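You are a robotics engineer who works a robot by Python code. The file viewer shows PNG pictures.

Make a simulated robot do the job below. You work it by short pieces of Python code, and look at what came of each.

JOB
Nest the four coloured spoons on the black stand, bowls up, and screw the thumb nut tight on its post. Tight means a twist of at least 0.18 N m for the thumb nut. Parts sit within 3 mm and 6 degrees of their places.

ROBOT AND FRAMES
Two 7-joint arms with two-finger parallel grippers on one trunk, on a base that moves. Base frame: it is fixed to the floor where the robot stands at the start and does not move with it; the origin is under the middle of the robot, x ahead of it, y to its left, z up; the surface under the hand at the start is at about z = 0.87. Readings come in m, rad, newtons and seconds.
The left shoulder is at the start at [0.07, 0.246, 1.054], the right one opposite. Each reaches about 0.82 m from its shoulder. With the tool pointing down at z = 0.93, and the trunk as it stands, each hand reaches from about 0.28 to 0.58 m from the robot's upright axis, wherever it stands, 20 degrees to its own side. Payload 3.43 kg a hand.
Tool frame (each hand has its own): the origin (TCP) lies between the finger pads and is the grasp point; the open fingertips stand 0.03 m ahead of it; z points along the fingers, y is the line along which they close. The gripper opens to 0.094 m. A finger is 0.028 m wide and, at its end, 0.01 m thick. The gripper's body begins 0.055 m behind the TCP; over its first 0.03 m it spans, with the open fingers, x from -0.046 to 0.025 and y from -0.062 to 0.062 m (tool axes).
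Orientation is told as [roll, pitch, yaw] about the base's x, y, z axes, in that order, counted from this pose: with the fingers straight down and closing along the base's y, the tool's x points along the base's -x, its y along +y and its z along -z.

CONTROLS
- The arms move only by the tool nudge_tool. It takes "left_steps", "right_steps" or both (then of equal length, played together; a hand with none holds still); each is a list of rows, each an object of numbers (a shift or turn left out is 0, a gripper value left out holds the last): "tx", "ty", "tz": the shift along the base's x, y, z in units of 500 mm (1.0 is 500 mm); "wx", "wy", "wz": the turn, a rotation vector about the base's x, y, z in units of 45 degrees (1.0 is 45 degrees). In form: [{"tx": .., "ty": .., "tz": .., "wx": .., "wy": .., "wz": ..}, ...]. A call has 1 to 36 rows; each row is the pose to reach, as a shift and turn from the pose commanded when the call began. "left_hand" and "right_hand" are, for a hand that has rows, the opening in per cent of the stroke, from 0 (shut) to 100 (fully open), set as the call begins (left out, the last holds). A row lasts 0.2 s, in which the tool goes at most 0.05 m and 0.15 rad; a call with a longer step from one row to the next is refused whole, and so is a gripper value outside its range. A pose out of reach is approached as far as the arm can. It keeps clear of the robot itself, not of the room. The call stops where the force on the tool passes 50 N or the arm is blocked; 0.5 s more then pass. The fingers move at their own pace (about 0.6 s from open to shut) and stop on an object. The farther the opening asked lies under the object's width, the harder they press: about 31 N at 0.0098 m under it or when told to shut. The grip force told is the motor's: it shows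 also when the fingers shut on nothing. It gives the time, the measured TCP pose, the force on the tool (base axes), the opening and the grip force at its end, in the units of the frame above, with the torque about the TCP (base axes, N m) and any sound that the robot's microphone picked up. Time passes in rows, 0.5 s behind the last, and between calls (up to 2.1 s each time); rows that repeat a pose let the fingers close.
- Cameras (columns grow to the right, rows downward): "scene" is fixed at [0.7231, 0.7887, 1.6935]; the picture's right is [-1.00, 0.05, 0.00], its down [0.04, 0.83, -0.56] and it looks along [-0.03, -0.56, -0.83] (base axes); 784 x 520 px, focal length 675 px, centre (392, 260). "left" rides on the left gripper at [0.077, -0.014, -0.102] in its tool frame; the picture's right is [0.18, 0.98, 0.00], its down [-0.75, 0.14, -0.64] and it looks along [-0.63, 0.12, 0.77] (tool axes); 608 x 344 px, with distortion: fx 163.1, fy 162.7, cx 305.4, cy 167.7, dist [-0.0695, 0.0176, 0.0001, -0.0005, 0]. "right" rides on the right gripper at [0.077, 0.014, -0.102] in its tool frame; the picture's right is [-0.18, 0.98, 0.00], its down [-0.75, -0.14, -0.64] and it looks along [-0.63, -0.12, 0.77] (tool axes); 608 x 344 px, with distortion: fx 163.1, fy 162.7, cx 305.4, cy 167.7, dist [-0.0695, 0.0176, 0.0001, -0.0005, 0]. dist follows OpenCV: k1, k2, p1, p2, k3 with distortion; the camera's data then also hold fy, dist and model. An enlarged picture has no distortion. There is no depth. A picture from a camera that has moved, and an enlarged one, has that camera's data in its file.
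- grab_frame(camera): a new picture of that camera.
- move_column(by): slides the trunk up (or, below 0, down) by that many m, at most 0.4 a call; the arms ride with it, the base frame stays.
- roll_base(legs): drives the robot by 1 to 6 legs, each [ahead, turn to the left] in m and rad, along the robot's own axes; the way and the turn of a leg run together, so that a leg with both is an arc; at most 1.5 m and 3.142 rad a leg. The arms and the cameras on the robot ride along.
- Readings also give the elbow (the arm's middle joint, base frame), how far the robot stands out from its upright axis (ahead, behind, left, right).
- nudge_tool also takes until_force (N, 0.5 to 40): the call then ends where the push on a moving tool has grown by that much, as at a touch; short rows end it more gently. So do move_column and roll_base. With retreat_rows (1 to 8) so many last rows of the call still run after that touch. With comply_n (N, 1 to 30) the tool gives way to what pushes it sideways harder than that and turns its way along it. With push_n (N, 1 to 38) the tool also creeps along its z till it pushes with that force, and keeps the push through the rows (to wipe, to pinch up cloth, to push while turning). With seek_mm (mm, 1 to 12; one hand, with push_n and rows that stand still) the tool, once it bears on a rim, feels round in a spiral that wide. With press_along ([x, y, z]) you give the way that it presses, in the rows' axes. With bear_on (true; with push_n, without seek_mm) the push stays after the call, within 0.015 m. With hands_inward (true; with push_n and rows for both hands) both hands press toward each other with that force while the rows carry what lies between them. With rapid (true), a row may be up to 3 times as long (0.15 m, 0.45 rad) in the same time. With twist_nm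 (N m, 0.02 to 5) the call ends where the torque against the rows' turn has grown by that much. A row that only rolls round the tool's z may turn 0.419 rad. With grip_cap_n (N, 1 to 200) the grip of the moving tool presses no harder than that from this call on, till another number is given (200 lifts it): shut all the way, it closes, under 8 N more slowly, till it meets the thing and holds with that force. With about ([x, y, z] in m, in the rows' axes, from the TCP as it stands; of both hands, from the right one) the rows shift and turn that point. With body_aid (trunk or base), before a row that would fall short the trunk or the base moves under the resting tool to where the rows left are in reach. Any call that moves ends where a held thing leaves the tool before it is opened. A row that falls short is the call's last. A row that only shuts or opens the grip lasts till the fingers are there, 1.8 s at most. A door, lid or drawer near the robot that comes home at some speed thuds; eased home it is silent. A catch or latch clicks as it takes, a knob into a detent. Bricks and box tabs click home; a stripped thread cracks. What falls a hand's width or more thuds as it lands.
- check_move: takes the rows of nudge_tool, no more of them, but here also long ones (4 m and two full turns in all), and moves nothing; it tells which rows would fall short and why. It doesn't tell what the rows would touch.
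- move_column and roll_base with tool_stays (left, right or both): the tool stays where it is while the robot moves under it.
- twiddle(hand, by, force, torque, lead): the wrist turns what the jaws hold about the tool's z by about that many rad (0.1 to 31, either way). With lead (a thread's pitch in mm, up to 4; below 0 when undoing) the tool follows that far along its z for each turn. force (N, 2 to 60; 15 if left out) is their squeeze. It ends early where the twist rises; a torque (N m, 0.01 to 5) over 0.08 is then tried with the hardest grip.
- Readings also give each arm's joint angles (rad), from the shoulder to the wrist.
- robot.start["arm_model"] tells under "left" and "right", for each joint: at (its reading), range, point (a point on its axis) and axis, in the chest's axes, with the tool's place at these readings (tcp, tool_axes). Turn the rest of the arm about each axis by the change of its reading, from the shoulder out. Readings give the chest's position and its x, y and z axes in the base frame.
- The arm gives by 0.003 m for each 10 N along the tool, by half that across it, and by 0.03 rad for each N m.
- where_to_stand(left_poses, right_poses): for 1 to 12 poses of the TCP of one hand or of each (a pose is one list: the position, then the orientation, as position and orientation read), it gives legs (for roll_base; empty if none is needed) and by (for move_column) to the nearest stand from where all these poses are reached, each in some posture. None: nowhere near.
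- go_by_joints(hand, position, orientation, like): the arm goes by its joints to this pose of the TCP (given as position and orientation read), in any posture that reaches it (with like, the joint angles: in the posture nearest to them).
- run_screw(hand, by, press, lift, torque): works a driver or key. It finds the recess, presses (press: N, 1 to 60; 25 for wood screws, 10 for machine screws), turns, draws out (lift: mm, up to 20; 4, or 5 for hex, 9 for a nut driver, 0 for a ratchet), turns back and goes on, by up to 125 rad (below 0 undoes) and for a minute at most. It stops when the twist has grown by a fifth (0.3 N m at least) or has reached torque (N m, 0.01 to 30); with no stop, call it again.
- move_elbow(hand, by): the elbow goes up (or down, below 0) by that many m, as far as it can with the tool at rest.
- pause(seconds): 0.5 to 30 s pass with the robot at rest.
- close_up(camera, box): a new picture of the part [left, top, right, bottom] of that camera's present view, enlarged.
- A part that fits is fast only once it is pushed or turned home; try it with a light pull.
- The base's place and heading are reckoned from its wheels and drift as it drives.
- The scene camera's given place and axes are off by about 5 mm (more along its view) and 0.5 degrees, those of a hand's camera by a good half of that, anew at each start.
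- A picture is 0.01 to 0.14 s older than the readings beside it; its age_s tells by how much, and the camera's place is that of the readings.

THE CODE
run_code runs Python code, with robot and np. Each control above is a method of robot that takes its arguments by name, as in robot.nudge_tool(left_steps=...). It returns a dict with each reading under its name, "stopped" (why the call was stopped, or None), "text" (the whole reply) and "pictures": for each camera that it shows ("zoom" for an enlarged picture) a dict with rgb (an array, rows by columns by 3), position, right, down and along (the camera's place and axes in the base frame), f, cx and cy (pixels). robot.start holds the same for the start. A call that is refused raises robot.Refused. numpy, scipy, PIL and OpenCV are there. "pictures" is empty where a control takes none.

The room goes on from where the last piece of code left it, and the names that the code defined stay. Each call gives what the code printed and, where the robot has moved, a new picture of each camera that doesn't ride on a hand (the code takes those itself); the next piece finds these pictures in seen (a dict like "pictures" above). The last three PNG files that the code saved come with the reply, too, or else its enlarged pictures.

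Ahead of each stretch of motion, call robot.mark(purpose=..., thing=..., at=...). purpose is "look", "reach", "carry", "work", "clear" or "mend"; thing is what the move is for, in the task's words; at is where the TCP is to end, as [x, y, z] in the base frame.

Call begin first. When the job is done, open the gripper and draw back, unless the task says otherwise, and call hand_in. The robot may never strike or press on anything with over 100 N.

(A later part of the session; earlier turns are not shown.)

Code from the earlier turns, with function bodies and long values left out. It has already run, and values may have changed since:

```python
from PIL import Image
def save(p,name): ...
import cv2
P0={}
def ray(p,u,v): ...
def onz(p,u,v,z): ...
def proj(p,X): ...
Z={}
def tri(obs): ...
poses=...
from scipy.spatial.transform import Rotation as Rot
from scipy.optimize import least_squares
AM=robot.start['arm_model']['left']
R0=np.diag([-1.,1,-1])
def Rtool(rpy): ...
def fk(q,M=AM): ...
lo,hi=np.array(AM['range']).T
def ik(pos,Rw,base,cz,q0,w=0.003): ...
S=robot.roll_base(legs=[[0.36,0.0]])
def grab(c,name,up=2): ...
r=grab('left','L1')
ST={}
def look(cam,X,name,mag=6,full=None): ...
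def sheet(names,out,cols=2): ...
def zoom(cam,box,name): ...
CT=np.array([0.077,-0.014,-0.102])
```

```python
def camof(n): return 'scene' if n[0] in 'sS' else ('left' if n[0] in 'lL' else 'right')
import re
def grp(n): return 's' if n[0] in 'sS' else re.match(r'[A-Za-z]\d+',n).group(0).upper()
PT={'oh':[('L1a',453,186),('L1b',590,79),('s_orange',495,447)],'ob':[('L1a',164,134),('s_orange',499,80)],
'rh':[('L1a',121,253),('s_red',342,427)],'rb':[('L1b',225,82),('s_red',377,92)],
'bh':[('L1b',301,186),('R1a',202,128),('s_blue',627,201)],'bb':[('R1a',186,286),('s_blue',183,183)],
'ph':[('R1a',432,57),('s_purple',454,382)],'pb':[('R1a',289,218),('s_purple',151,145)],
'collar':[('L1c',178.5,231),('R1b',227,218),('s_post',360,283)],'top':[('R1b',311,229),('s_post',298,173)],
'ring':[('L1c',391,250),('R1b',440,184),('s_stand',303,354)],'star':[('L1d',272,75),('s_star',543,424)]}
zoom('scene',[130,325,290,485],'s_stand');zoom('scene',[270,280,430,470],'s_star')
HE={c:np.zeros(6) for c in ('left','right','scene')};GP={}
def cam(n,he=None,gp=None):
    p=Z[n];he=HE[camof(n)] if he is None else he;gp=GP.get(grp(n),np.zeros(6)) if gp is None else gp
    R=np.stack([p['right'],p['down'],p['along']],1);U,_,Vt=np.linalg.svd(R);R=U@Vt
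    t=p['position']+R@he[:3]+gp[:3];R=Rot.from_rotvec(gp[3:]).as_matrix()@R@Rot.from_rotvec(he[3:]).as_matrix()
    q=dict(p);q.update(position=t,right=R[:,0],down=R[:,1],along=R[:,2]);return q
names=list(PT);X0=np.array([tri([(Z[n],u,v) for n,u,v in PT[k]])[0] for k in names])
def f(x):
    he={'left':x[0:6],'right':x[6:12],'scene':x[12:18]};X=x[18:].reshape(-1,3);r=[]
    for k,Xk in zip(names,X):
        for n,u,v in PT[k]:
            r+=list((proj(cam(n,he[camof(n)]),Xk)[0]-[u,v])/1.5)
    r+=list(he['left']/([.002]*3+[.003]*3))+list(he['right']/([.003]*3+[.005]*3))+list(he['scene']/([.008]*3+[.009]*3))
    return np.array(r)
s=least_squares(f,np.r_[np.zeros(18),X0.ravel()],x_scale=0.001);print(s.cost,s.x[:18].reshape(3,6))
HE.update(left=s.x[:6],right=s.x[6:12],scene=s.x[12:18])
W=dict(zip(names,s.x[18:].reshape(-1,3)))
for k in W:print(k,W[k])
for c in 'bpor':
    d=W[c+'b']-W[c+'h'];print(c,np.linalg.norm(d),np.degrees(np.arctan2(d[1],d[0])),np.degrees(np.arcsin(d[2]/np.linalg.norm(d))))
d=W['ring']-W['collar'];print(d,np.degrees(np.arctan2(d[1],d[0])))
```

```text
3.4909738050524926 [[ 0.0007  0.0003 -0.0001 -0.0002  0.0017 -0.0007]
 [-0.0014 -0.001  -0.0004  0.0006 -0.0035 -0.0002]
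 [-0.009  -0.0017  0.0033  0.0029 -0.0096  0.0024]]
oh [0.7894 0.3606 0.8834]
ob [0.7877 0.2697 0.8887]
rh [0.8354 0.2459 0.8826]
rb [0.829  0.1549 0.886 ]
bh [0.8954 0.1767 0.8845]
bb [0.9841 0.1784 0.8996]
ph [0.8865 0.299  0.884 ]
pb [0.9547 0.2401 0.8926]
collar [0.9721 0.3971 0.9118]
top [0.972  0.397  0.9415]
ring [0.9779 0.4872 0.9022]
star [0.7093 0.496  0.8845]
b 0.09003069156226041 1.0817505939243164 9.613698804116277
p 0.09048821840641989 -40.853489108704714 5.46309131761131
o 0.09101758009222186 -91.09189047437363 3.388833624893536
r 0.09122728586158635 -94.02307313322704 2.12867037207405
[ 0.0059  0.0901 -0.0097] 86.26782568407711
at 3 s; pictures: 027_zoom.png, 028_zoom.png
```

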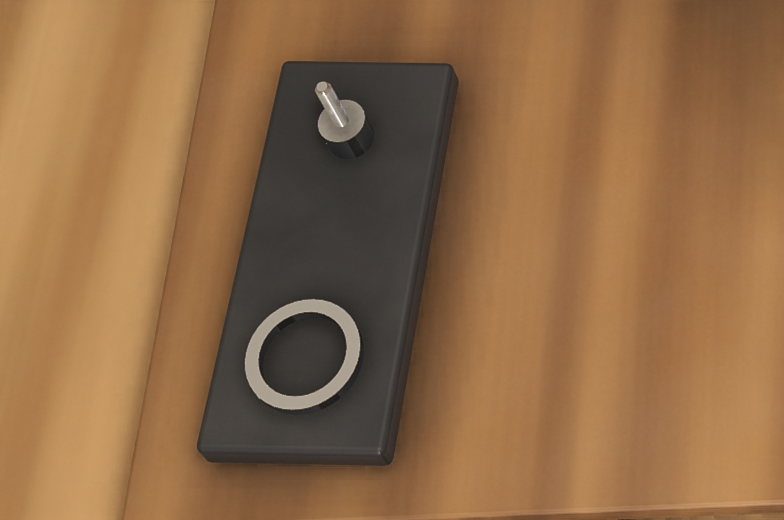

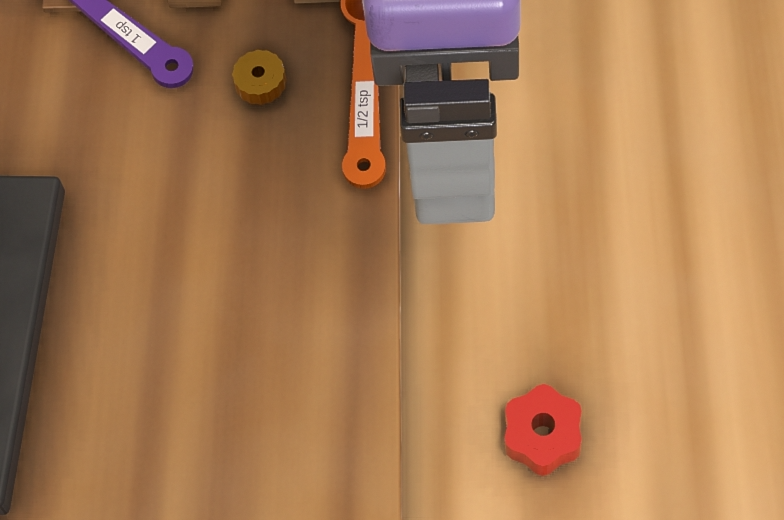

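```python
CMD={'p':np.array([0.7387,0.4252,1.1033]),'R':Rtool([0.001,0,-0.002])}
LOG=[]
from scipy.interpolate import PchipInterpolator
def mkrows(wps,v=0.04,w=0.13,nmin=2,hold=0):
    # wps: list of (pos, R or rotvec from the commanded pose); smooth path through them
    Pp=[np.zeros(6)]
    for p,R in wps:
        R=np.array(R);rv=R if R.shape==(3,) else Rot.from_matrix(R@CMD['R'].T).as_rotvec()
        Pp.append(np.r_[np.array(p)-CMD['p'],rv])
    Pp=np.array(Pp);d=np.diff(Pp,axis=0)
    L=np.maximum(np.maximum(np.linalg.norm(d[:,:3],axis=1)/v,np.linalg.norm(d[:,3:],axis=1)/w),1e-3);s=np.r_[0,np.cumsum(L)]
    F=PchipInterpolator(s,Pp);ss=np.linspace(0,s[-1],600);Q=F(ss);d=np.diff(Q,axis=0)
    c=np.r_[0,np.cumsum(np.maximum(np.linalg.norm(d[:,:3],axis=1)/v,np.linalg.norm(d[:,3:],axis=1)/w)+1e-9)]
    n=max(nmin,int(np.ceil(c[-1]))+(2 if c[-1]>2 else 0))
    sp=np.ones(n)
    if n>=5: sp[[0,-1]]=0.33;sp[[1,-2]]=0.7
    t=np.cumsum(sp)/sp.sum()*c[-1];Q=F(np.interp(t,c,ss));Q[-1]=Pp[-1]
    Q=list(Q)+[Q[-1]]*hold
    return [dict(tx=q[0]/.5,ty=q[1]/.5,tz=q[2]/.5,wx=q[3]/(np.pi/4),wy=q[4]/(np.pi/4),wz=q[5]/(np.pi/4)) for q in np.array(Q).tolist()],Pp[-1]
def brief(S):
    print('t',S['clock'],'stopped',S['stopped'],'pos',S['left_position'],'ori',S['left_orientation'],'F',S['left_contact_force'],'T',S['left_torque'],'w',S['left_width'],S['left_gripper_force'],'q',S['left_joint angles'],'chest',S['chest position'])
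    ex=[l for l in S['text'].split('\n') if not re.match(r'(clock|left_|right_|trunk tr|robot x|stands|chest)',l)]
    if ex:print(ex)
def move(wps,hand=None,v=0.04,w=0.13,nmin=2,hold=0,check=False,**kw):
    global S
    rows,e=mkrows(wps,v,w,nmin,hold)
    if check:
        print(len(rows),robot.check_move(left_steps=rows)['text']);return
    if hand is not None:kw['left_hand']=hand
    S=robot.nudge_tool(left_steps=rows,**kw)
    if S['stopped']:
        CMD['p']=np.array(S['left_position']);CMD['R']=Rtool(S['left_orientation'])
    else:
        CMD['p']=CMD['p']+e[:3];CMD['R']=Rot.from_rotvec(e[3:]).as_matrix()@CMD['R']
    S['cmd']=(CMD['p'].copy(),CMD['R'].copy());LOG.append({k:v for k,v in S.items() if k!='pictures'})
    brief(S);print('cmd',CMD['p'],Rot.from_matrix(CMD['R']@R0).as_euler('xyz'),len(rows));return S
def spoonframe(h,b):
    e=(b-h)/np.linalg.norm(b-h);y=np.cross([0,0,1],e);y/=np.linalg.norm(y);n=np.cross(e,y)
    return e,n,np.stack([-e,y,-n],1)
e,n,Rg=spoonframe(W['bh'],W['bb'])
G=W['bh']+0.031*e+n*(0.030-0.007);pre=G+0.045*n;print(G,pre)
move([(pre,Rg)],check=True)
```

```text
[0.9221 0.1772 0.9124] [0.9146 0.1771 0.9567]
11 every row is in reach
at 3 s; pictures: scene
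```

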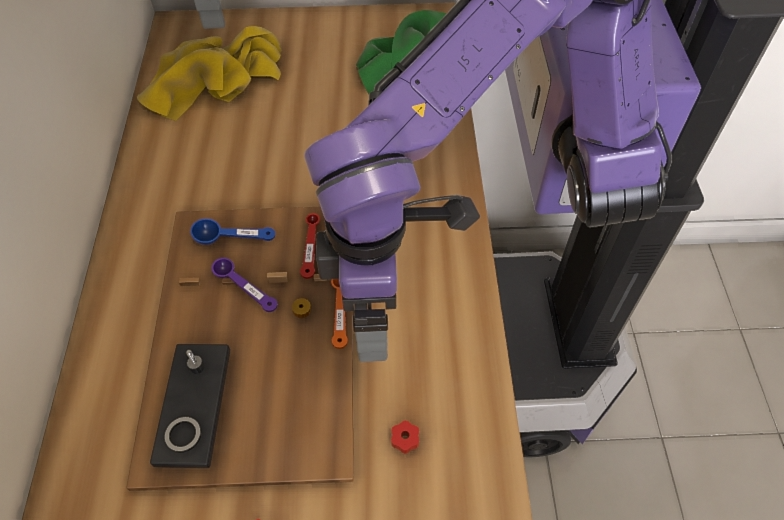

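```python
robot.mark(purpose='reach',thing='blue spoon',at=G.tolist())
move([(pre+0.05*n+[-0.02,0.03,0],Rg),(pre,Rg)],hand=36)
grab('left','L2')
for i in range(3):
    p=robot.grab_frame(camera='left')['pictures']['left'];print(p['position'],p['along'])
print(np.array(S['left_position'])+Rtool(S['left_orientation'])@CT)
```

```text
t 3.9 stopped None pos [0.7616, 0.3893, 1.1009] ori [-0.001, -0.038, 0.0] F [0.2, 0.1, 0.1] T [-0.02, -0.03, 0.01] w 0.0331 0.0 q [2.96, -0.344, -0.71, 1.85, 0.901, -1.63, -0.283] chest [0.3606, -0.0015, 1.0513]
["left hand out of reach, approached as far as the arm can: row 3 (row 3: the arm would meet the robot's body; short by 0.036 m and 0.035 rad)", "left joints allow a turn about the tool's z of: [2.618, 0.0]"]
cmd [0.9146 0.1771 0.9567] [-0.     -0.1678  0.0189] 11
[0.6781 0.3744 1.2001] [ 0.6607  0.1177 -0.7413]
[0.6781 0.3744 1.2001] [ 0.6607  0.1177 -0.7413]
[0.6781 0.3744 1.2001] [ 0.6607  0.1177 -0.7413]
[0.6808 0.3754 1.1999]
at 4 s; pictures: scene, L2.png
```

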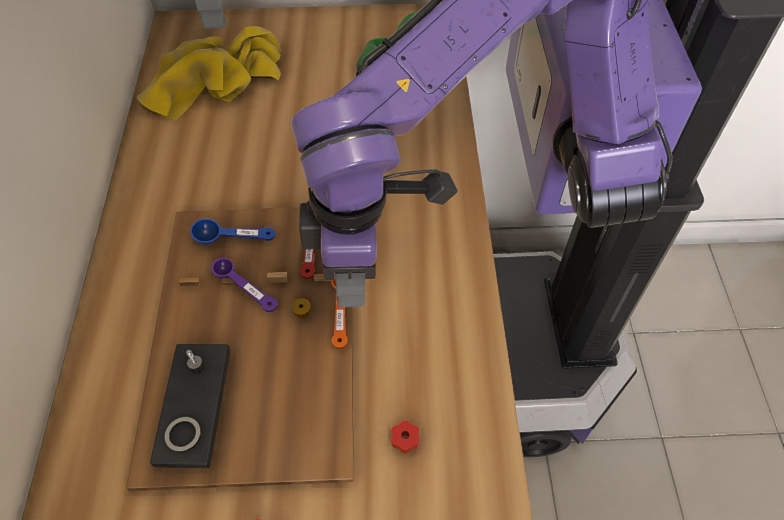

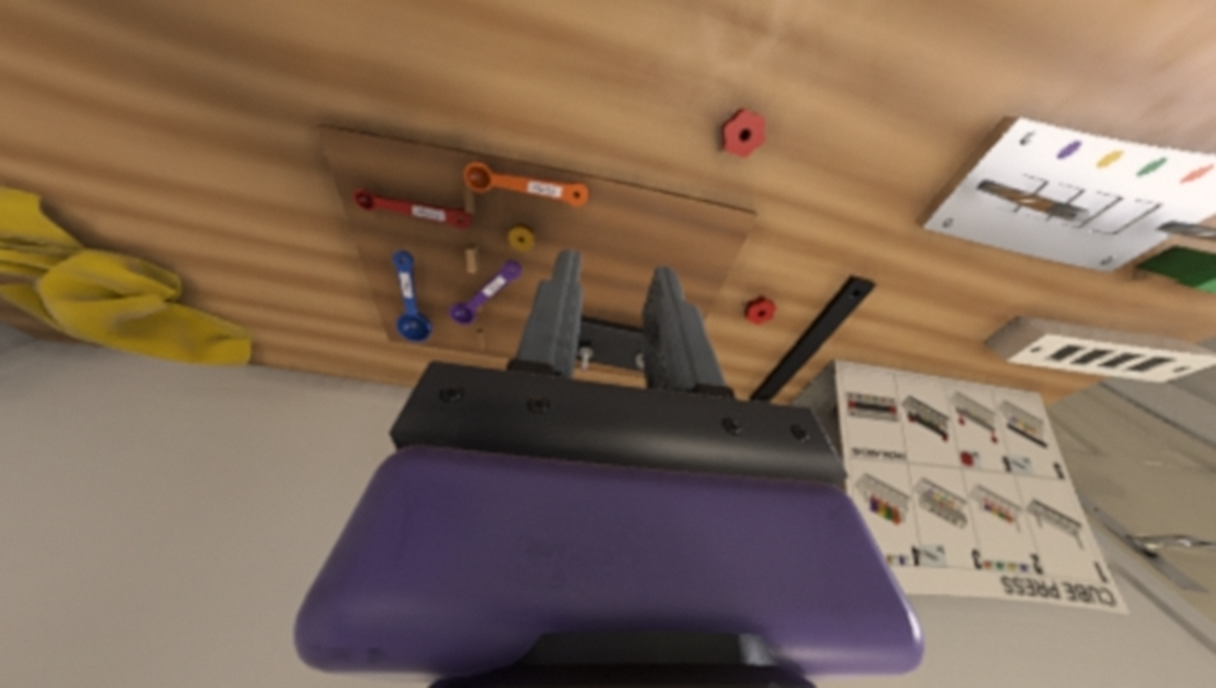

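```python
CH=np.array([0.3615,-0.0015,1.0527])
def fkw(S):
    p,R,_=fk(np.array(S['left_joint angles']));return p+CH,R
print(fkw(S)[0],Rot.from_matrix(fkw(S)[1]@R0).as_euler('xyz'),fkw(ST['L1a'])[0])
CMD['p']=(fkw(S)[0]*2+np.array(S['left_position']))/3;CMD['R']=Rtool(S['left_orientation'])
zoom('left',[215,75,300,130],'L2a');zoom('left',[165,85,255,140],'L2b');zoom('left',[185,118,275,173],'L2c');zoom('left',[262,120,352,190],'L2d')
sheet(['L2a','L2b','L2c','L2d'],'a')
def move(wps,hand=None,v=0.04,w=0.13,nmin=2,hold=0,check=False,**kw):
    global S
    rows,e=mkrows(wps,v,w,nmin,hold)
    t=robot.check_move(left_steps=rows)['text']
    if check or 'every row is in reach' not in t:
        print(len(rows),t)
        if check:return
        raise RuntimeError('not in reach')
    if hand is not None:kw['left_hand']=hand
    S=robot.nudge_tool(left_steps=rows,**kw)
    if S['stopped'] or 'out of reach' in S['text']:
        CMD['p']=np.array(S['left_position']);CMD['R']=Rtool(S['left_orientation'])
    else:
        CMD['p']=CMD['p']+e[:3];CMD['R']=Rot.from_rotvec(e[3:]).as_matrix()@CMD['R']
    S['cmd']=(CMD['p'].copy(),CMD['R'].copy());LOG.append({k:v for k,v in S.items() if k!='pictures'})
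    brief(S);print('cmd',CMD['p'],Rot.from_matrix(CMD['R']@R0).as_euler('xyz'),'fk',fkw(S)[0],len(rows));return S
move([(pre,Rg)],check=True)
```

```text
[0.7595 0.3888 1.1007] [-0.0009 -0.039   0.0015] [0.7378 0.4247 1.1028]
10 left hand would fall short: row 1, 2, 3, 4, 5, 6, 7, 8, 9, 10 (row 1: the arm would meet the robot's body; short by 0.012 m and 0.0 rad; another posture of the arm reaches the last pose; with body_aid the robot looks for a place from which the rows are in reach)
at 4 s; pictures: scene, a.png
```

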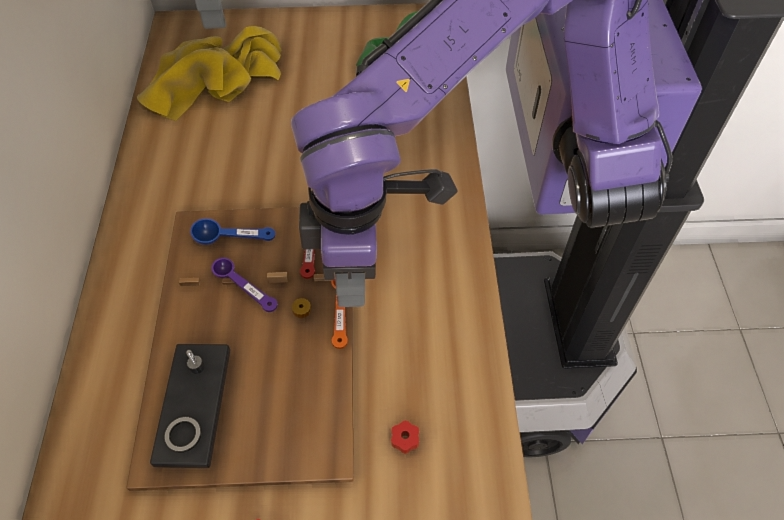

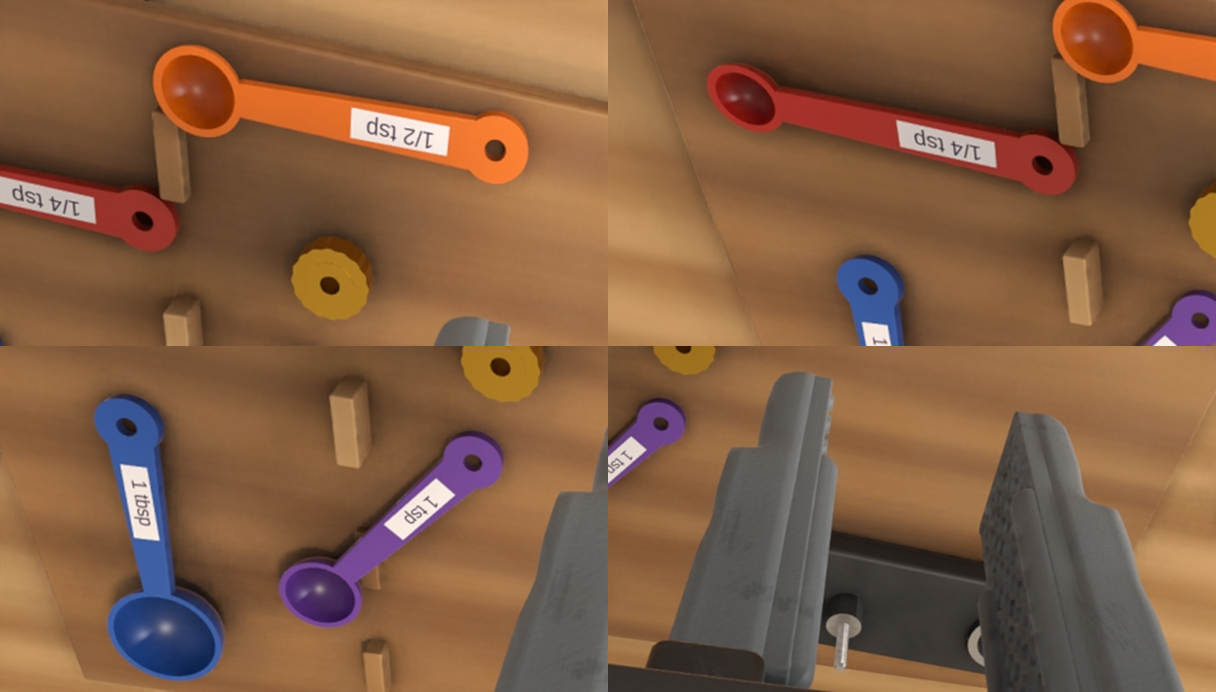

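```python
p0=CMD['p'].copy()
def slerp(Ra,Rb,t): return Rot.from_rotvec(t*Rot.from_matrix(Rb@Ra.T).as_rotvec()).as_matrix()@Ra
for d in ([0.05,0,-0.03],[0.08,-0.02,-0.05],[0.08,0,0],[0.1,0,-0.06],[0.03,0,-0.06]):
    print(d);move([(p0+d,slerp(CMD['R'],Rg,.3)),(pre,Rg)],check=True)
q=np.array([2.6,0.2,0.2,1.8,0,-1.2,0.3])
for P in [list(pre)+[0,-0.168,0.019]]+poses:
    qq,e_=ik(P[:3],Rtool(P[3:]),(0.3615,-0.0015,0),1.053,q);print(np.round(qq,2),round(e_,4),np.round(fk(qq)[2][3],2))
```

```text
[0.05, 0, -0.03]
11 every row is in reach
[0.08, -0.02, -0.05]
11 every row is in reach
[0.08, 0, 0]
12 every row is in reach
[0.1, 0, -0.06]
12 every row is in reach
[0.03, 0, -0.06]
11 every row is in reach
[ 2.66  0.03  0.21  1.66  0.07 -0.99  0.57] 0.0 [0.23 0.25 0.24]
[ 2.5   0.06  0.22  1.57  0.09 -1.13  0.52] 0.0 [0.27 0.26 0.22]
[ 2.55  0.39  0.21  1.65 -0.21 -1.17 -0.11] 0.0 [0.24 0.35 0.21]
[ 2.96  0.86  0.07  2.12 -0.64 -1.3  -0.71] 0.0001 [0.13 0.46 0.18]
[ 2.64  0.57  0.42  1.99 -0.5  -1.19 -0.63] 0.0 [0.21 0.39 0.21]
[ 2.78  0.28 -0.05  1.94 -0.06 -0.98  0.33] 0.0 [0.2  0.33 0.25]
[ 2.32  0.28 -0.2   1.09  0.36 -1.41  1.6 ] 0.0001 [0.29 0.33 0.17]
[ 2.39  0.29 -0.18  1.    0.4  -1.61  1.69] 0.0002 [0.28 0.33 0.18]
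[ 2.4   0.39  0.06  1.15  0.08 -1.48  0.32] 0.0001 [0.27 0.36 0.18]
at 4 s; pictures: scene
```

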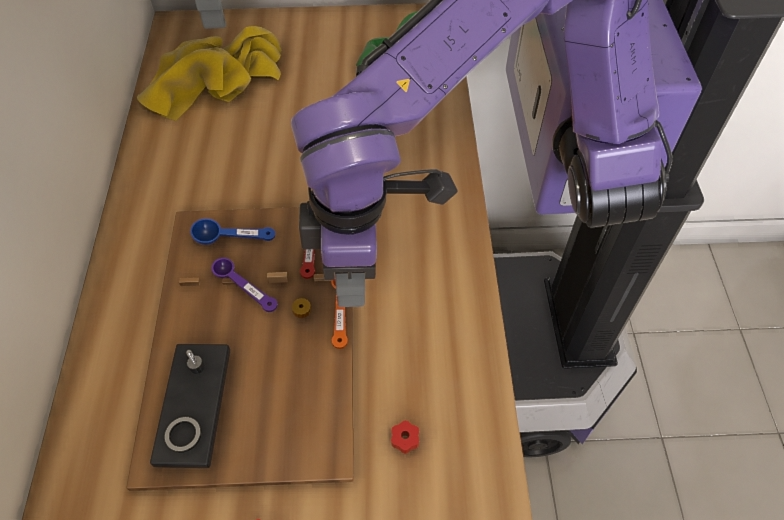

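```python
robot.mark(purpose='reach',thing='blue spoon',at=G.tolist())
move([(p0+[0.08,-0.02,-0.04],slerp(CMD['R'],Rg,.3)),(pre,Rg)])
grab('left','L3')
print(Z['L3']['position'],np.array(S['left_position'])+Rtool(S['left_orientation'])@CT)
```

```text
t 6.6 stopped None pos [0.9137, 0.1772, 0.9565] ori [-0.002, -0.164, 0.021] F [0.0, -0.2, -0.2] T [0.0, 0.0, 0.03] w 0.0331 0.0 q [2.686, -0.194, 0.035, 1.663, 0.443, -0.997, 0.311] chest [0.3607, -0.002, 1.0517]
["left joints allow a turn about the tool's z of: [4.363, -0.524]"]
cmd [0.9146 0.1771 0.9567] [-0.     -0.1678  0.0189] fk [0.9139 0.1772 0.9566] 11
[0.821  0.161  1.0465] [0.8214 0.1615 1.0446]
at 7 s; pictures: scene, L3.png
```

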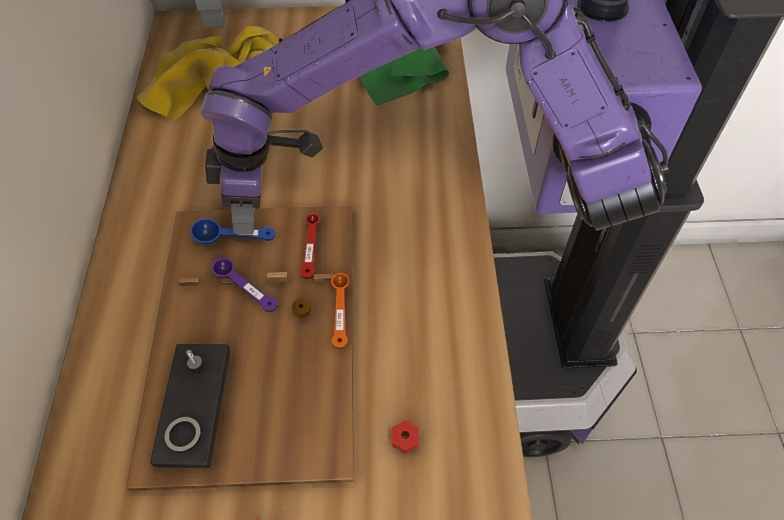

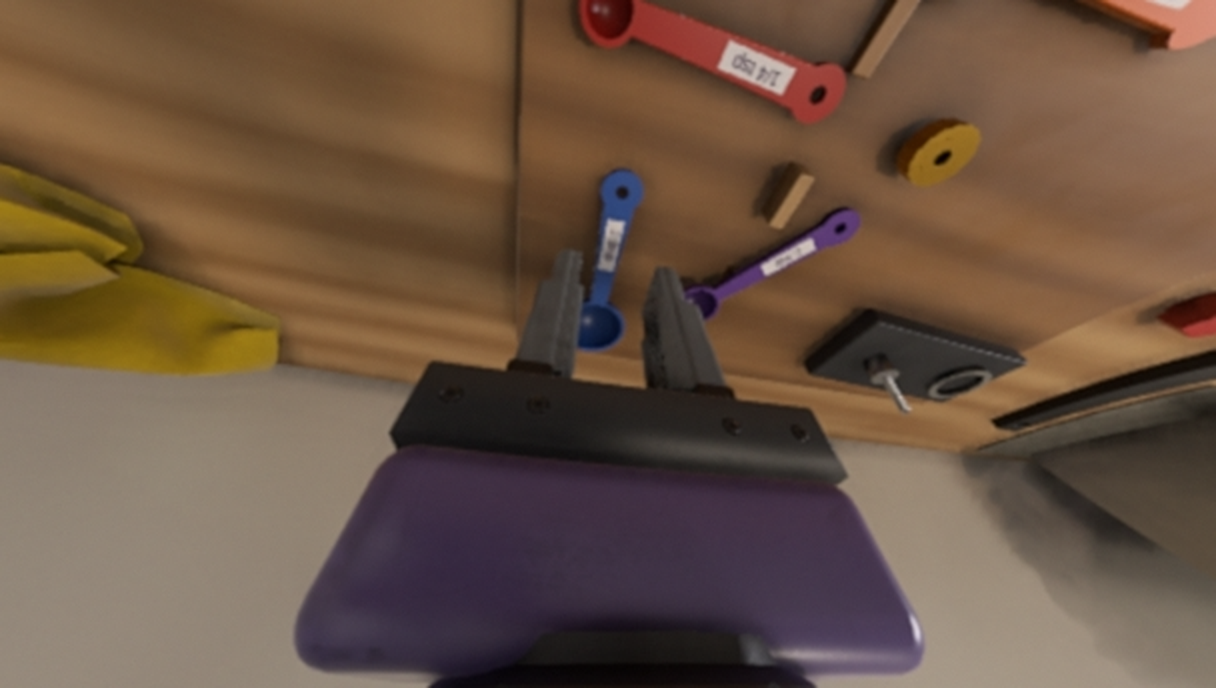

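```python
zoom('left',[260,80,358,136],'L3a');zoom('left',[258,122,356,178],'L3b');zoom('left',[395,35,495,100],'L3c');zoom('left',[340,78,440,162],'L3d');zoom('left',[405,150,515,210],'L3e');zoom('left',[282,0,380,55],'L3f')
sheet(['L3a','L3b','L3c','L3d','L3e','L3f'],'a')
zoom('scene',[180,170,310,256],'s3');save(Z['s3'],'b.png')
```

```text
at 7 s; pictures: a.png, b.png
```

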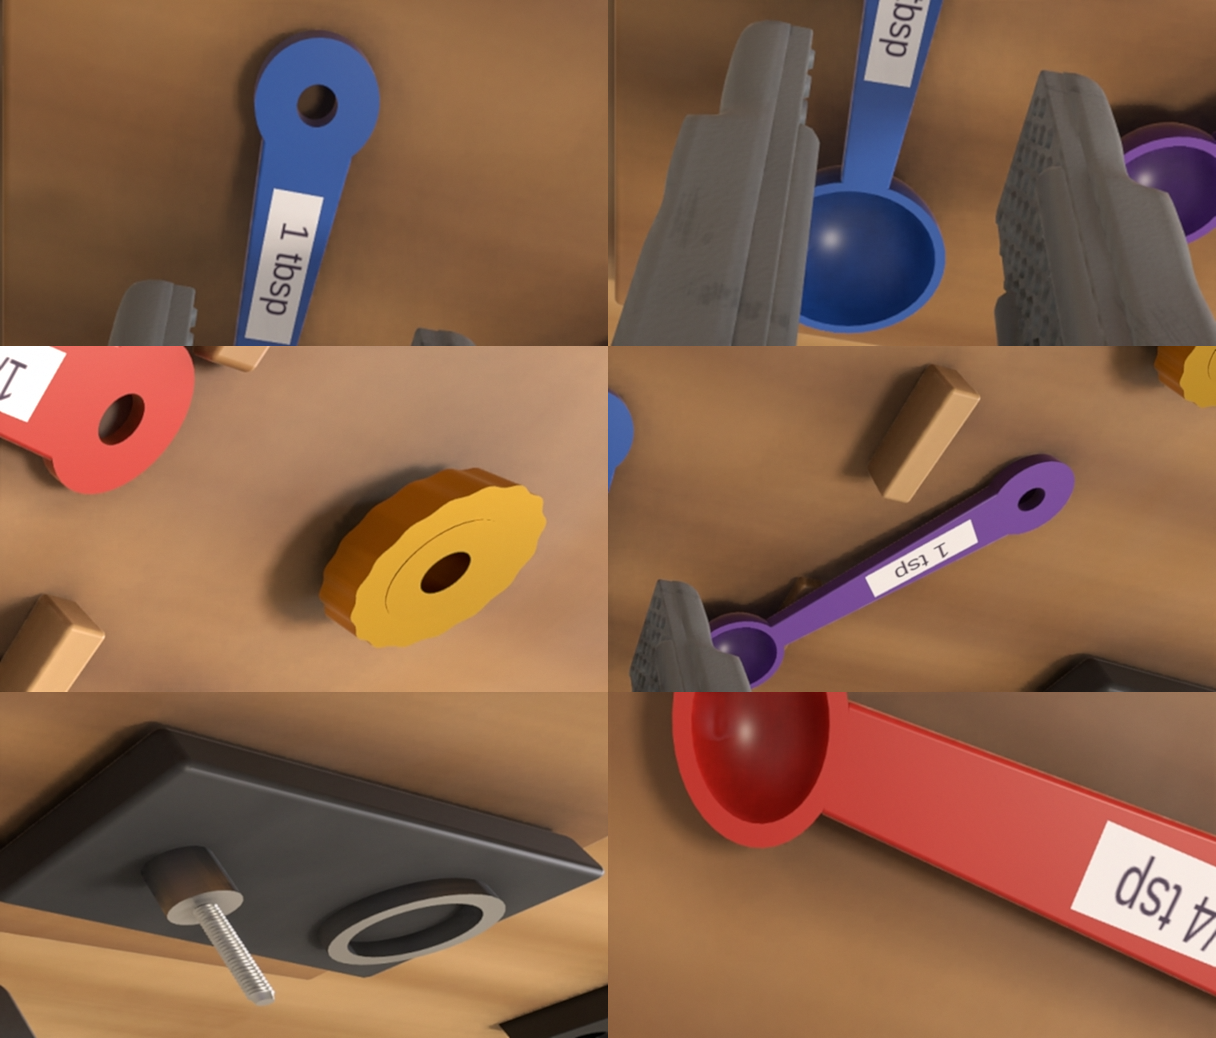

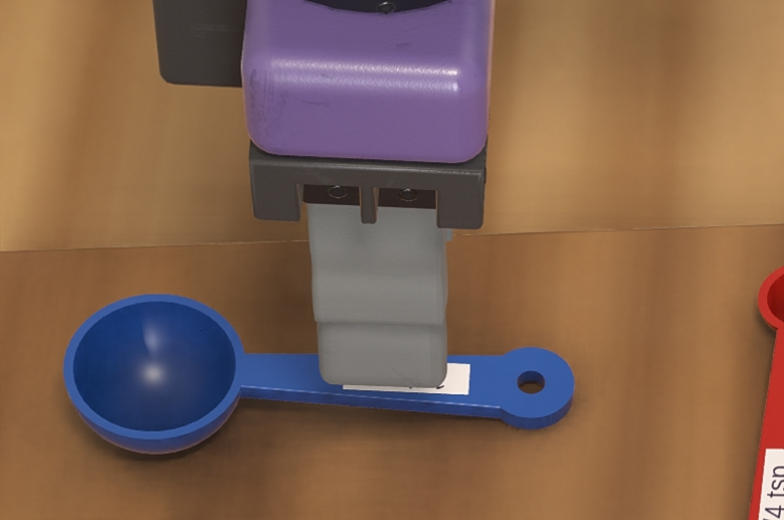

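```python
from scipy.ndimage import map_coordinates,gaussian_filter
def circ(X,n,r,N=72):
    n=np.array(n,float);n/=np.linalg.norm(n);a=np.cross([0,1,0],n);a/=np.linalg.norm(a);b=np.cross(n,a);t=np.linspace(0,2*np.pi,N,endpoint=False)
    return X+r*(np.outer(np.cos(t),a)+np.outer(np.sin(t),b))
def samp(im,pts):
    return np.stack([map_coordinates(im[...,c],[pts[...,1]-.5,pts[...,0]-.5],order=1,mode='nearest') for c in range(3)],-1)
TH=[]
def cfit(name,X,n,r,uv=None,rng=4,arc=None,rs=(0.92,0.96,1,1.04,1.08),fixr=False):
    p=cam(name);im=gaussian_filter(np.sqrt(p['rgb'].astype(float))*16,(0.7,0.7,0));X=np.array(X,float)
    if uv is not None:
        o,d=ray(p,*uv);X=o+d*np.linalg.norm(X-o)
    c=proj(p,X)[0];E=proj(p,circ(X,n,r,120))-c;T=np.roll(E,-1,0)-np.roll(E,1,0);Nn=np.stack([T[:,1],-T[:,0]],1);Nn/=np.linalg.norm(Nn,axis=1)[:,None]
    H,Wd=im.shape[:2];m=(E[:,0]+c[0]>4)&(E[:,0]+c[0]<Wd-4)&(E[:,1]+c[1]>4)&(E[:,1]+c[1]<H-4)
    if arc is not None: m&=arc(E+c,np.degrees(np.arctan2(E[:,1],E[:,0])))
    E=E[m];Nn=Nn[m];best=(-1,)
    g=np.arange(-rng,rng+.1,1.);sh=np.stack(np.meshgrid(g,g),-1).reshape(-1,1,2)
    for s_ in ((1,) if fixr else rs):
        Q=c+s_*E+sh;sc=np.sqrt(np.linalg.norm(samp(im,Q+Nn)-samp(im,Q-Nn),axis=-1)).mean(1);k=sc.argmax()
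        if sc[k]>best[0]:best=(sc[k],sh[k,0],s_)
    x=np.r_[best[1],best[2]]
    for it,hw in enumerate((2.,1.5)):
        t=np.arange(-hw,hw+.01,.1);Q=(c+x[:2]+x[2]*E)[:,None]+t[None,:,None]*Nn[:,None]
        gm=np.linalg.norm(samp(im,Q+.8*Nn[:,None])-samp(im,Q-.8*Nn[:,None]),axis=-1);k=gm.argmax(1);ok=(k>0)&(k<len(t)-1);pts=Q[np.arange(len(k)),k];wt=np.minimum(gm.max(1)/15,1)*ok
        s_=least_squares(lambda x:np.r_[wt*((c+x[:2]+x[2]*E-pts)*Nn).sum(1),(x[2]-1)*(1e4 if fixr else 0)],x,loss='cauchy',f_scale=.3);x=s_.x
    cc=c+x[:2];ext=np.abs(E).max()*1.3+5;k=200/(2*ext)
    th=cv2.warpAffine(p['rgb'],np.array([[k,0,100-k*(cc[0]-.5)],[0,k,100-k*(cc[1]-.5)]]),(200,200),flags=cv2.INTER_CUBIC)
    for q in (x[2]*E*k+100)[::3]:cv2.circle(th,(int(round(q[0])),int(round(q[1]))),1,(0,255,0),-1)
    cv2.putText(th,f'{name} {r*x[2]*1e3:.2f}',(2,12),0,.45,(255,255,255),1);TH.append(th)
    return cc[0],cc[1],r*x[2]
UP=np.array([0,0,1.]);NR={c:spoonframe(W[c+'h'],W[c+'b'])[1] for c in 'bpor'}
W['nut']=tri([(cam('L2a'),330,285),(cam('s_purple'),659,398)])[0]
RAD=dict(bh=.0034,ph=.0034,oh=.0034,rh=.0034,bb=.0195,pb=.0125,ob=.0115,rb=.0088,nut=.0031,collar=.0095,top=.0021,ring=.0215,star=.005)
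M={'oh':[('L1a',453,186),('L2a',495,150),('s_orange',495,447)],'ob':[('L1a',164,134),('L2a',197,91),('s_orange',499,80)],
'rh':[('L1a',121,253),('L2a',143,220),('L3c',121,73),('s_red',342,427)],'rb':[('L1b',225,82),('L2b',137,98),('s_red',377,92),('L3f',152,38)],
'bh':[('L1b',301,186),('L2c',127,81),('L3a',317,105),('R1a',202,128),('s_blue',627,201)],'bb':[('R1a',186,286),('s_blue',183,183),('L2c',165,289),('L3b',246,259)],
'ph':[('R1a',432,57),('s_purple',454,382),('L2c',473,117),('L3d',423,153)],'pb':[('R1a',289,218),('s_purple',151,145),('L2c',320,249)],
'collar':[('L1c',178.5,231),('R1b',227,218),('s_post',360,283),('L2d',235,279),('L3e',205,215)],'top':[('R1b',311,229),('s_post',298,173),('L3e',265,307)],
'ring':[('L1c',391,250),('R1b',440,184),('s_stand',303,354),('L3e',417,237)],'nut':[('L2a',330,285),('L3c',445,226),('s_purple',659,398)]}
OBS={};TH.clear()
for k in M:
    for nme,u,v in M[k]:
        OBS[k,nme]=cfit(nme,W[k],NR[k[0]] if len(k)==2 else UP,RAD[k],(u,v),rng=3 if k!='rb' else 7)
sheet(TH,'a',cols=8)
```

```text
at 7 s; pictures: a.png
```

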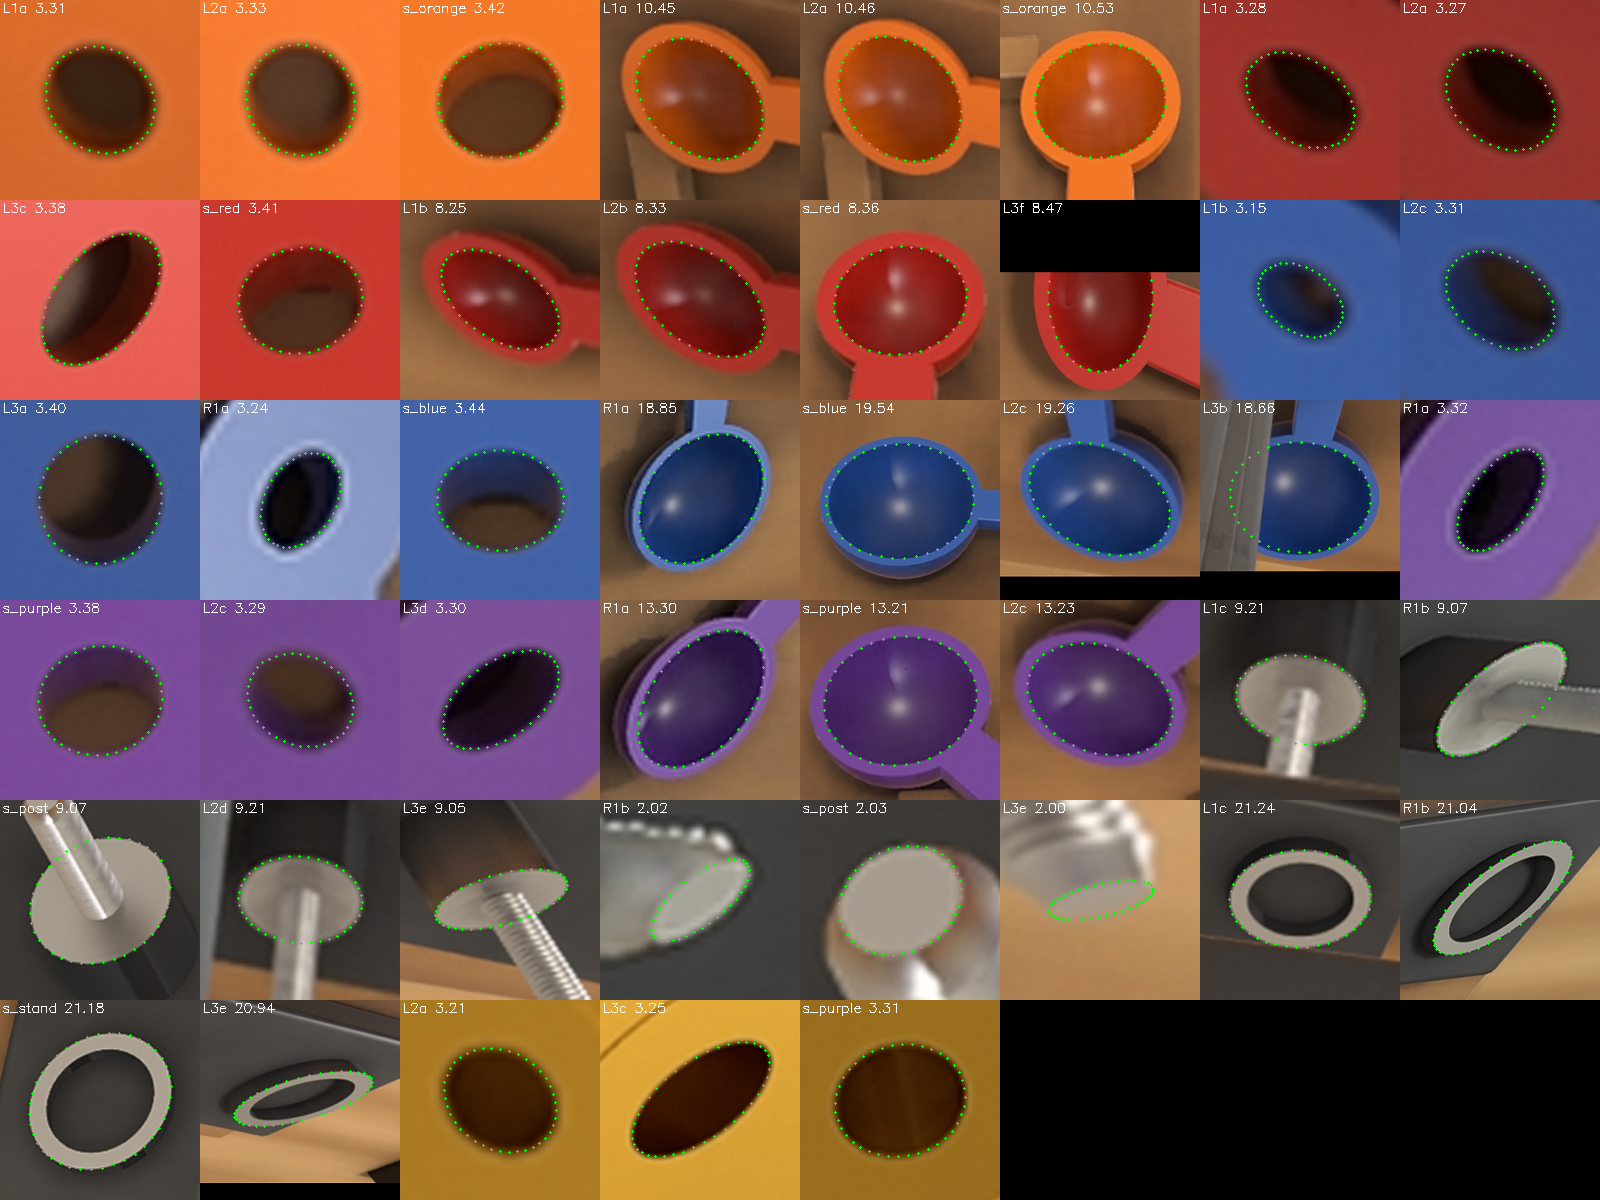

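```python
RAD.update(bb=.0193,pb=.0133,ob=.0105,rb=.0084,nut=.00325,collar=.009,top=.002,ring=.021)
del OBS['bb','L3b']
def Rc(p):
    R=np.stack([p['right'],p['down'],p['along']],1);U,_,Vt=np.linalg.svd(R);return U@Vt
RM=Rot.from_matrix([Rtool(ST[n]['left_orientation']).T@Rc(Z[n]) for n in ('L1a','L2a','L3a')]+[Rtool(robot.start['left_orientation']).T@Rc(P0['left'])]).mean().as_matrix();print(RM.T)
TP={}
def toolpose0(n):
    g=grp(n)
    if g not in TP:
        s=ST[n];pf,Rf=fkw(s);R=Rot.from_matrix([Rf,Rtool(s['left_orientation']),Rc(Z[n])@RM.T]).mean().as_matrix()
        pc=Z[n]['position']-R@CT;pr=np.array(s['left_position'])
        if np.linalg.norm(pf-(pc+pr)/2)>0.004: print('FK off',g,pf,pc,pr);pf=(pc+pr)/2
        TP[g]=((4*pf+pr+pc)/6,R)
    return TP[g]
def toolpose(n,gp=None):
    p,R=toolpose0(n);gp=GP.get(grp(n),np.zeros(6)) if gp is None else gp
    return p+gp[:3],Rot.from_rotvec(gp[3:]).as_matrix()@R
def mkcam(n,t,R):
    q=dict(Z[n]);q.update(position=t,right=R[:,0],down=R[:,1],along=R[:,2]);return q
def tcam(n,he=None):
    he=HE['left'] if he is None else he
    return mkcam(n,CT+he[:3],RM@Rot.from_rotvec(he[3:]).as_matrix())
def cam(n,he=None,gp=None):
    c=camof(n);he=HE[c] if he is None else he
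    if c=='left':
        p,R=toolpose(n,gp);return mkcam(n,p+R@(CT+he[:3]),R@RM@Rot.from_rotvec(he[3:]).as_matrix())
    p=Z['R1a'] if c=='right' else Z[n]
    R=Rc(p);return mkcam(n,p['position']+R@he[:3],R@Rot.from_rotvec(he[3:]).as_matrix())
FT=[('L3b',433,72,1,.0331),('L3b',205,28,-1,.0331),('L1a',384,261,-1,.0942),('L1d',310,276,1,.0942)]
def BA(verbose=True):
    global FTP
    ks=sorted({k for k,_ in OBS});gs=sorted({grp(n) for _,n in OBS if camof(n)=='left'});pics=sorted({n for _,n in OBS})
    def un(x): return {'left':x[0:6],'right':x[6:12],'scene':x[12:18]},x[18:21],dict(zip(gs,x[21:21+6*len(gs)].reshape(-1,6))),dict(zip(ks,x[21+6*len(gs):].reshape(-1,3)))
    def f(x):
        he,ft,gp,X=un(x);C={n:cam(n,he[camof(n)],gp.get(grp(n))) for n in pics};r=[]
        for (k,n),o in OBS.items(): r+=list((proj(C[n],X[k])[0]-o[:2])/(0.5 if camof(n)=='left' else 0.8))
        for n,u,v,sg,w in FT: r+=list((proj(tcam(n,he['left']),[ft[0],sg*(w/2+ft[1]),ft[2]])[0]-[u,v])/2)
        r+=list((ft-[.013,0,.029])/[.001,.001,.001])
        r+=list(he['left']/([.002]*3+[.004]*3))+list(he['right']/([.003]*3+[.005]*3))+list(he['scene']/([.008]*3+[.009]*3))
        for g in gs:r+=list(gp[g]/([.0005]*3+[.001]*3))
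        for c in 'bpor':r.append((np.linalg.norm(X[c+'b']-X[c+'h'])-.09)/.0003)
        return np.array(r)
    x0=np.r_[HE['left'],HE['right'],HE['scene'],[.013,0,.029],np.ravel([GP.get(g,np.zeros(6)) for g in gs]),np.ravel([W[k] for k in ks])]
    s=least_squares(f,x0,x_scale=1e-3,loss='soft_l1',f_scale=2,max_nfev=25);he,FTP,gp,X=un(s.x);HE.update(he);GP.update(gp);W.update(X)
    sd=np.sqrt(np.diag(np.linalg.inv(s.jac.T@s.jac)))
    print('cost',s.cost,len(s.fun),'he',he['left'],'sd',sd[:6],'ft',FTP)
    rr=np.linalg.norm(s.fun[:2*len(OBS)].reshape(-1,2),axis=1);print([(k,round(x,1)) for k,x in zip(OBS,rr) if x>2])
    if verbose:
        for g in gs:print(g,gp[g])
        for k in ks:print(k,X[k])
BA()
for c in 'bpor':
    d=W[c+'b']-W[c+'h'];print(c,np.linalg.norm(d),np.degrees(np.arctan2(d[1],d[0])),np.degrees(np.arcsin(d[2]/np.linalg.norm(d))))
p,R=toolpose('L3a');print('in tool',R.T@(W['bh']-p),R.T@(W['bb']-p))
```

```text
[[ 0.1847  0.9828  0.0004]
 [-0.753   0.1418 -0.6426]
 [-0.6316  0.1184  0.7662]]
cost 12.62010687026375 139 he [ 0.0015 -0.003  -0.0032  0.0003  0.0044 -0.0027] sd [0.001  0.0004 0.0014 0.0027 0.0018 0.0021] ft [0.0124 0.0005 0.0294]
[]
L1 [ 0.0007  0.     -0.0002 -0.     -0.0001  0.0001]
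L2 [-0.0005  0.0002  0.     -0.0003  0.0002  0.0006]
L3 [-0.0001 -0.0001  0.0002  0.0006 -0.     -0.0004]
bb [0.9825 0.1761 0.9013]
bh [0.8935 0.1751 0.8871]
collar [0.97   0.3951 0.9141]
nut [0.8396 0.3087 0.8957]
ob [0.786  0.2686 0.8928]
oh [0.7878 0.3583 0.8859]
pb [0.9526 0.2386 0.8955]
ph [0.8847 0.2971 0.8864]
rb [0.8272 0.1549 0.8908]
rh [0.8336 0.2445 0.886 ]
ring [0.9762 0.485  0.9042]
top [0.97   0.3951 0.9436]
b 0.09018345605240861 0.6545740048716082 9.071192263681546
p 0.08999678336606265 -40.767874717098586 5.81365181569547
o 0.08994824960207536 -91.15072480256956 4.4269907850941435
r 0.08997122928627423 -94.11050487023284 3.0651763300267865
in tool [ 0.0314 -0.0015  0.0657] [-0.0587 -0.0023  0.0663]
at 7 s; pictures: none, as the robot has not moved
```

```python
def err(n):
    # true tool pose (by vision) minus commanded
    p,R=toolpose(n);cp,cR=ST[n]['cmd'];return p-cp,R@cR.T
dp,dR=err('L3a');print(dp,Rot.from_matrix(dR).as_rotvec())
NR={c:spoonframe(W[c+'h'],W[c+'b'])[1] for c in 'bpor'}
e,n,Rg=spoonframe(W['bh'],W['bb']);G=W['bh']+0.030*e+n*0.0226
move([(G-dp+0.015*n,dR.T@Rg),(G-dp,dR.T@Rg)],v=0.012)
zoom('left',[260,95,358,151],'L4a');save(Z['L4a'],'a.png')
TH.clear();OBS['bh','L4a']=cfit('L4a',W['bh'],n,.0034,rng=8);print(OBS['bh','L4a'],proj(cam('L4a'),W['bh']))
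zoom('right',[375,15,480,110],'R4a');sheet(['L4a','R4a'],'a')
```

```text
[-0.0009 -0.      0.0003] [-0.0003  0.0036  0.001 ]
t 8.1 stopped None pos [0.9193, 0.1759, 0.9142] ori [-0.002, -0.162, 0.011] F [0.0, 0.2, 0.4] T [0.02, 0.03, 0.05] w 0.0331 0.0 q [2.592, -0.199, 0.033, 1.663, 0.419, -0.887, 0.267] chest [0.3608, -0.0019, 1.0517]
["left joints allow a turn about the tool's z of: [4.363, -0.349]"]
cmd [0.9204 0.1755 0.9138] [ 0.0003 -0.162   0.0104] fk [0.9201 0.176  0.9136] 6
(np.float64(335.5862277907733), np.float64(124.03982456013681), np.float64(0.0033739401233067513)) [[334.7594 121.6688]]
at 8 s; pictures: scene, a.png
```

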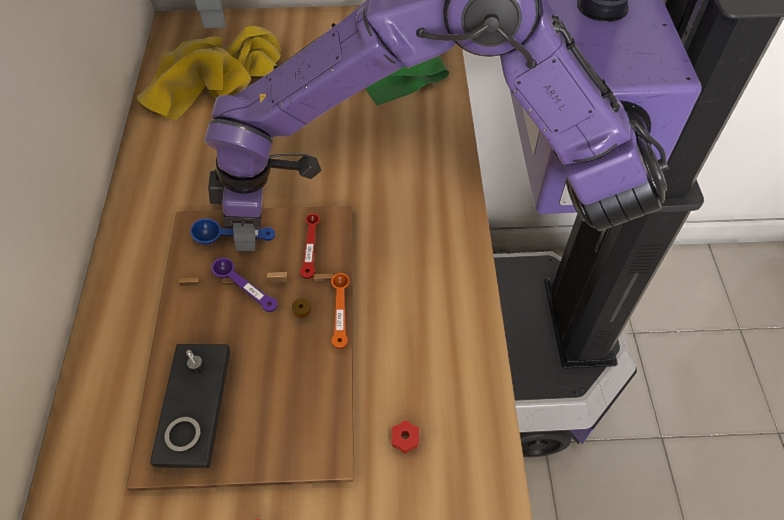

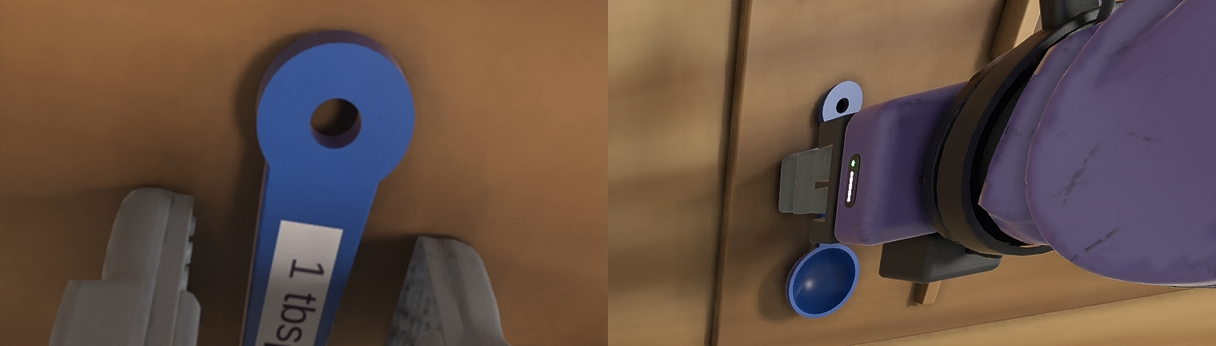

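```python
zoom('left',[258,135,356,191],'L4b')
def grip(val,n=1,**kw):
    global S
    S=robot.nudge_tool(left_steps=[{'tx':0.0}]*n,left_hand=val,**kw);S['cmd']=(CMD['p'].copy(),CMD['R'].copy());brief(S);return S
grip(0)
zoom('left',[260,95,358,151],'L5a');zoom('left',[258,135,356,191],'L5b');sheet(['L4a','L5a','L4b','L5b'],'a')
```

```text
t 8.6 stopped None pos [0.9195, 0.1759, 0.9141] ori [-0.002, -0.162, 0.011] F [-0.4, -0.6, -0.1] T [0.0, 0.03, 0.01] w 0.0131 31.5 q [2.592, -0.199, 0.033, 1.663, 0.419, -0.888, 0.267] chest [0.3608, -0.0019, 1.0517]
["left joints allow a turn about the tool's z of: [4.363, -0.349]"]
at 9 s; pictures: scene, a.png
```

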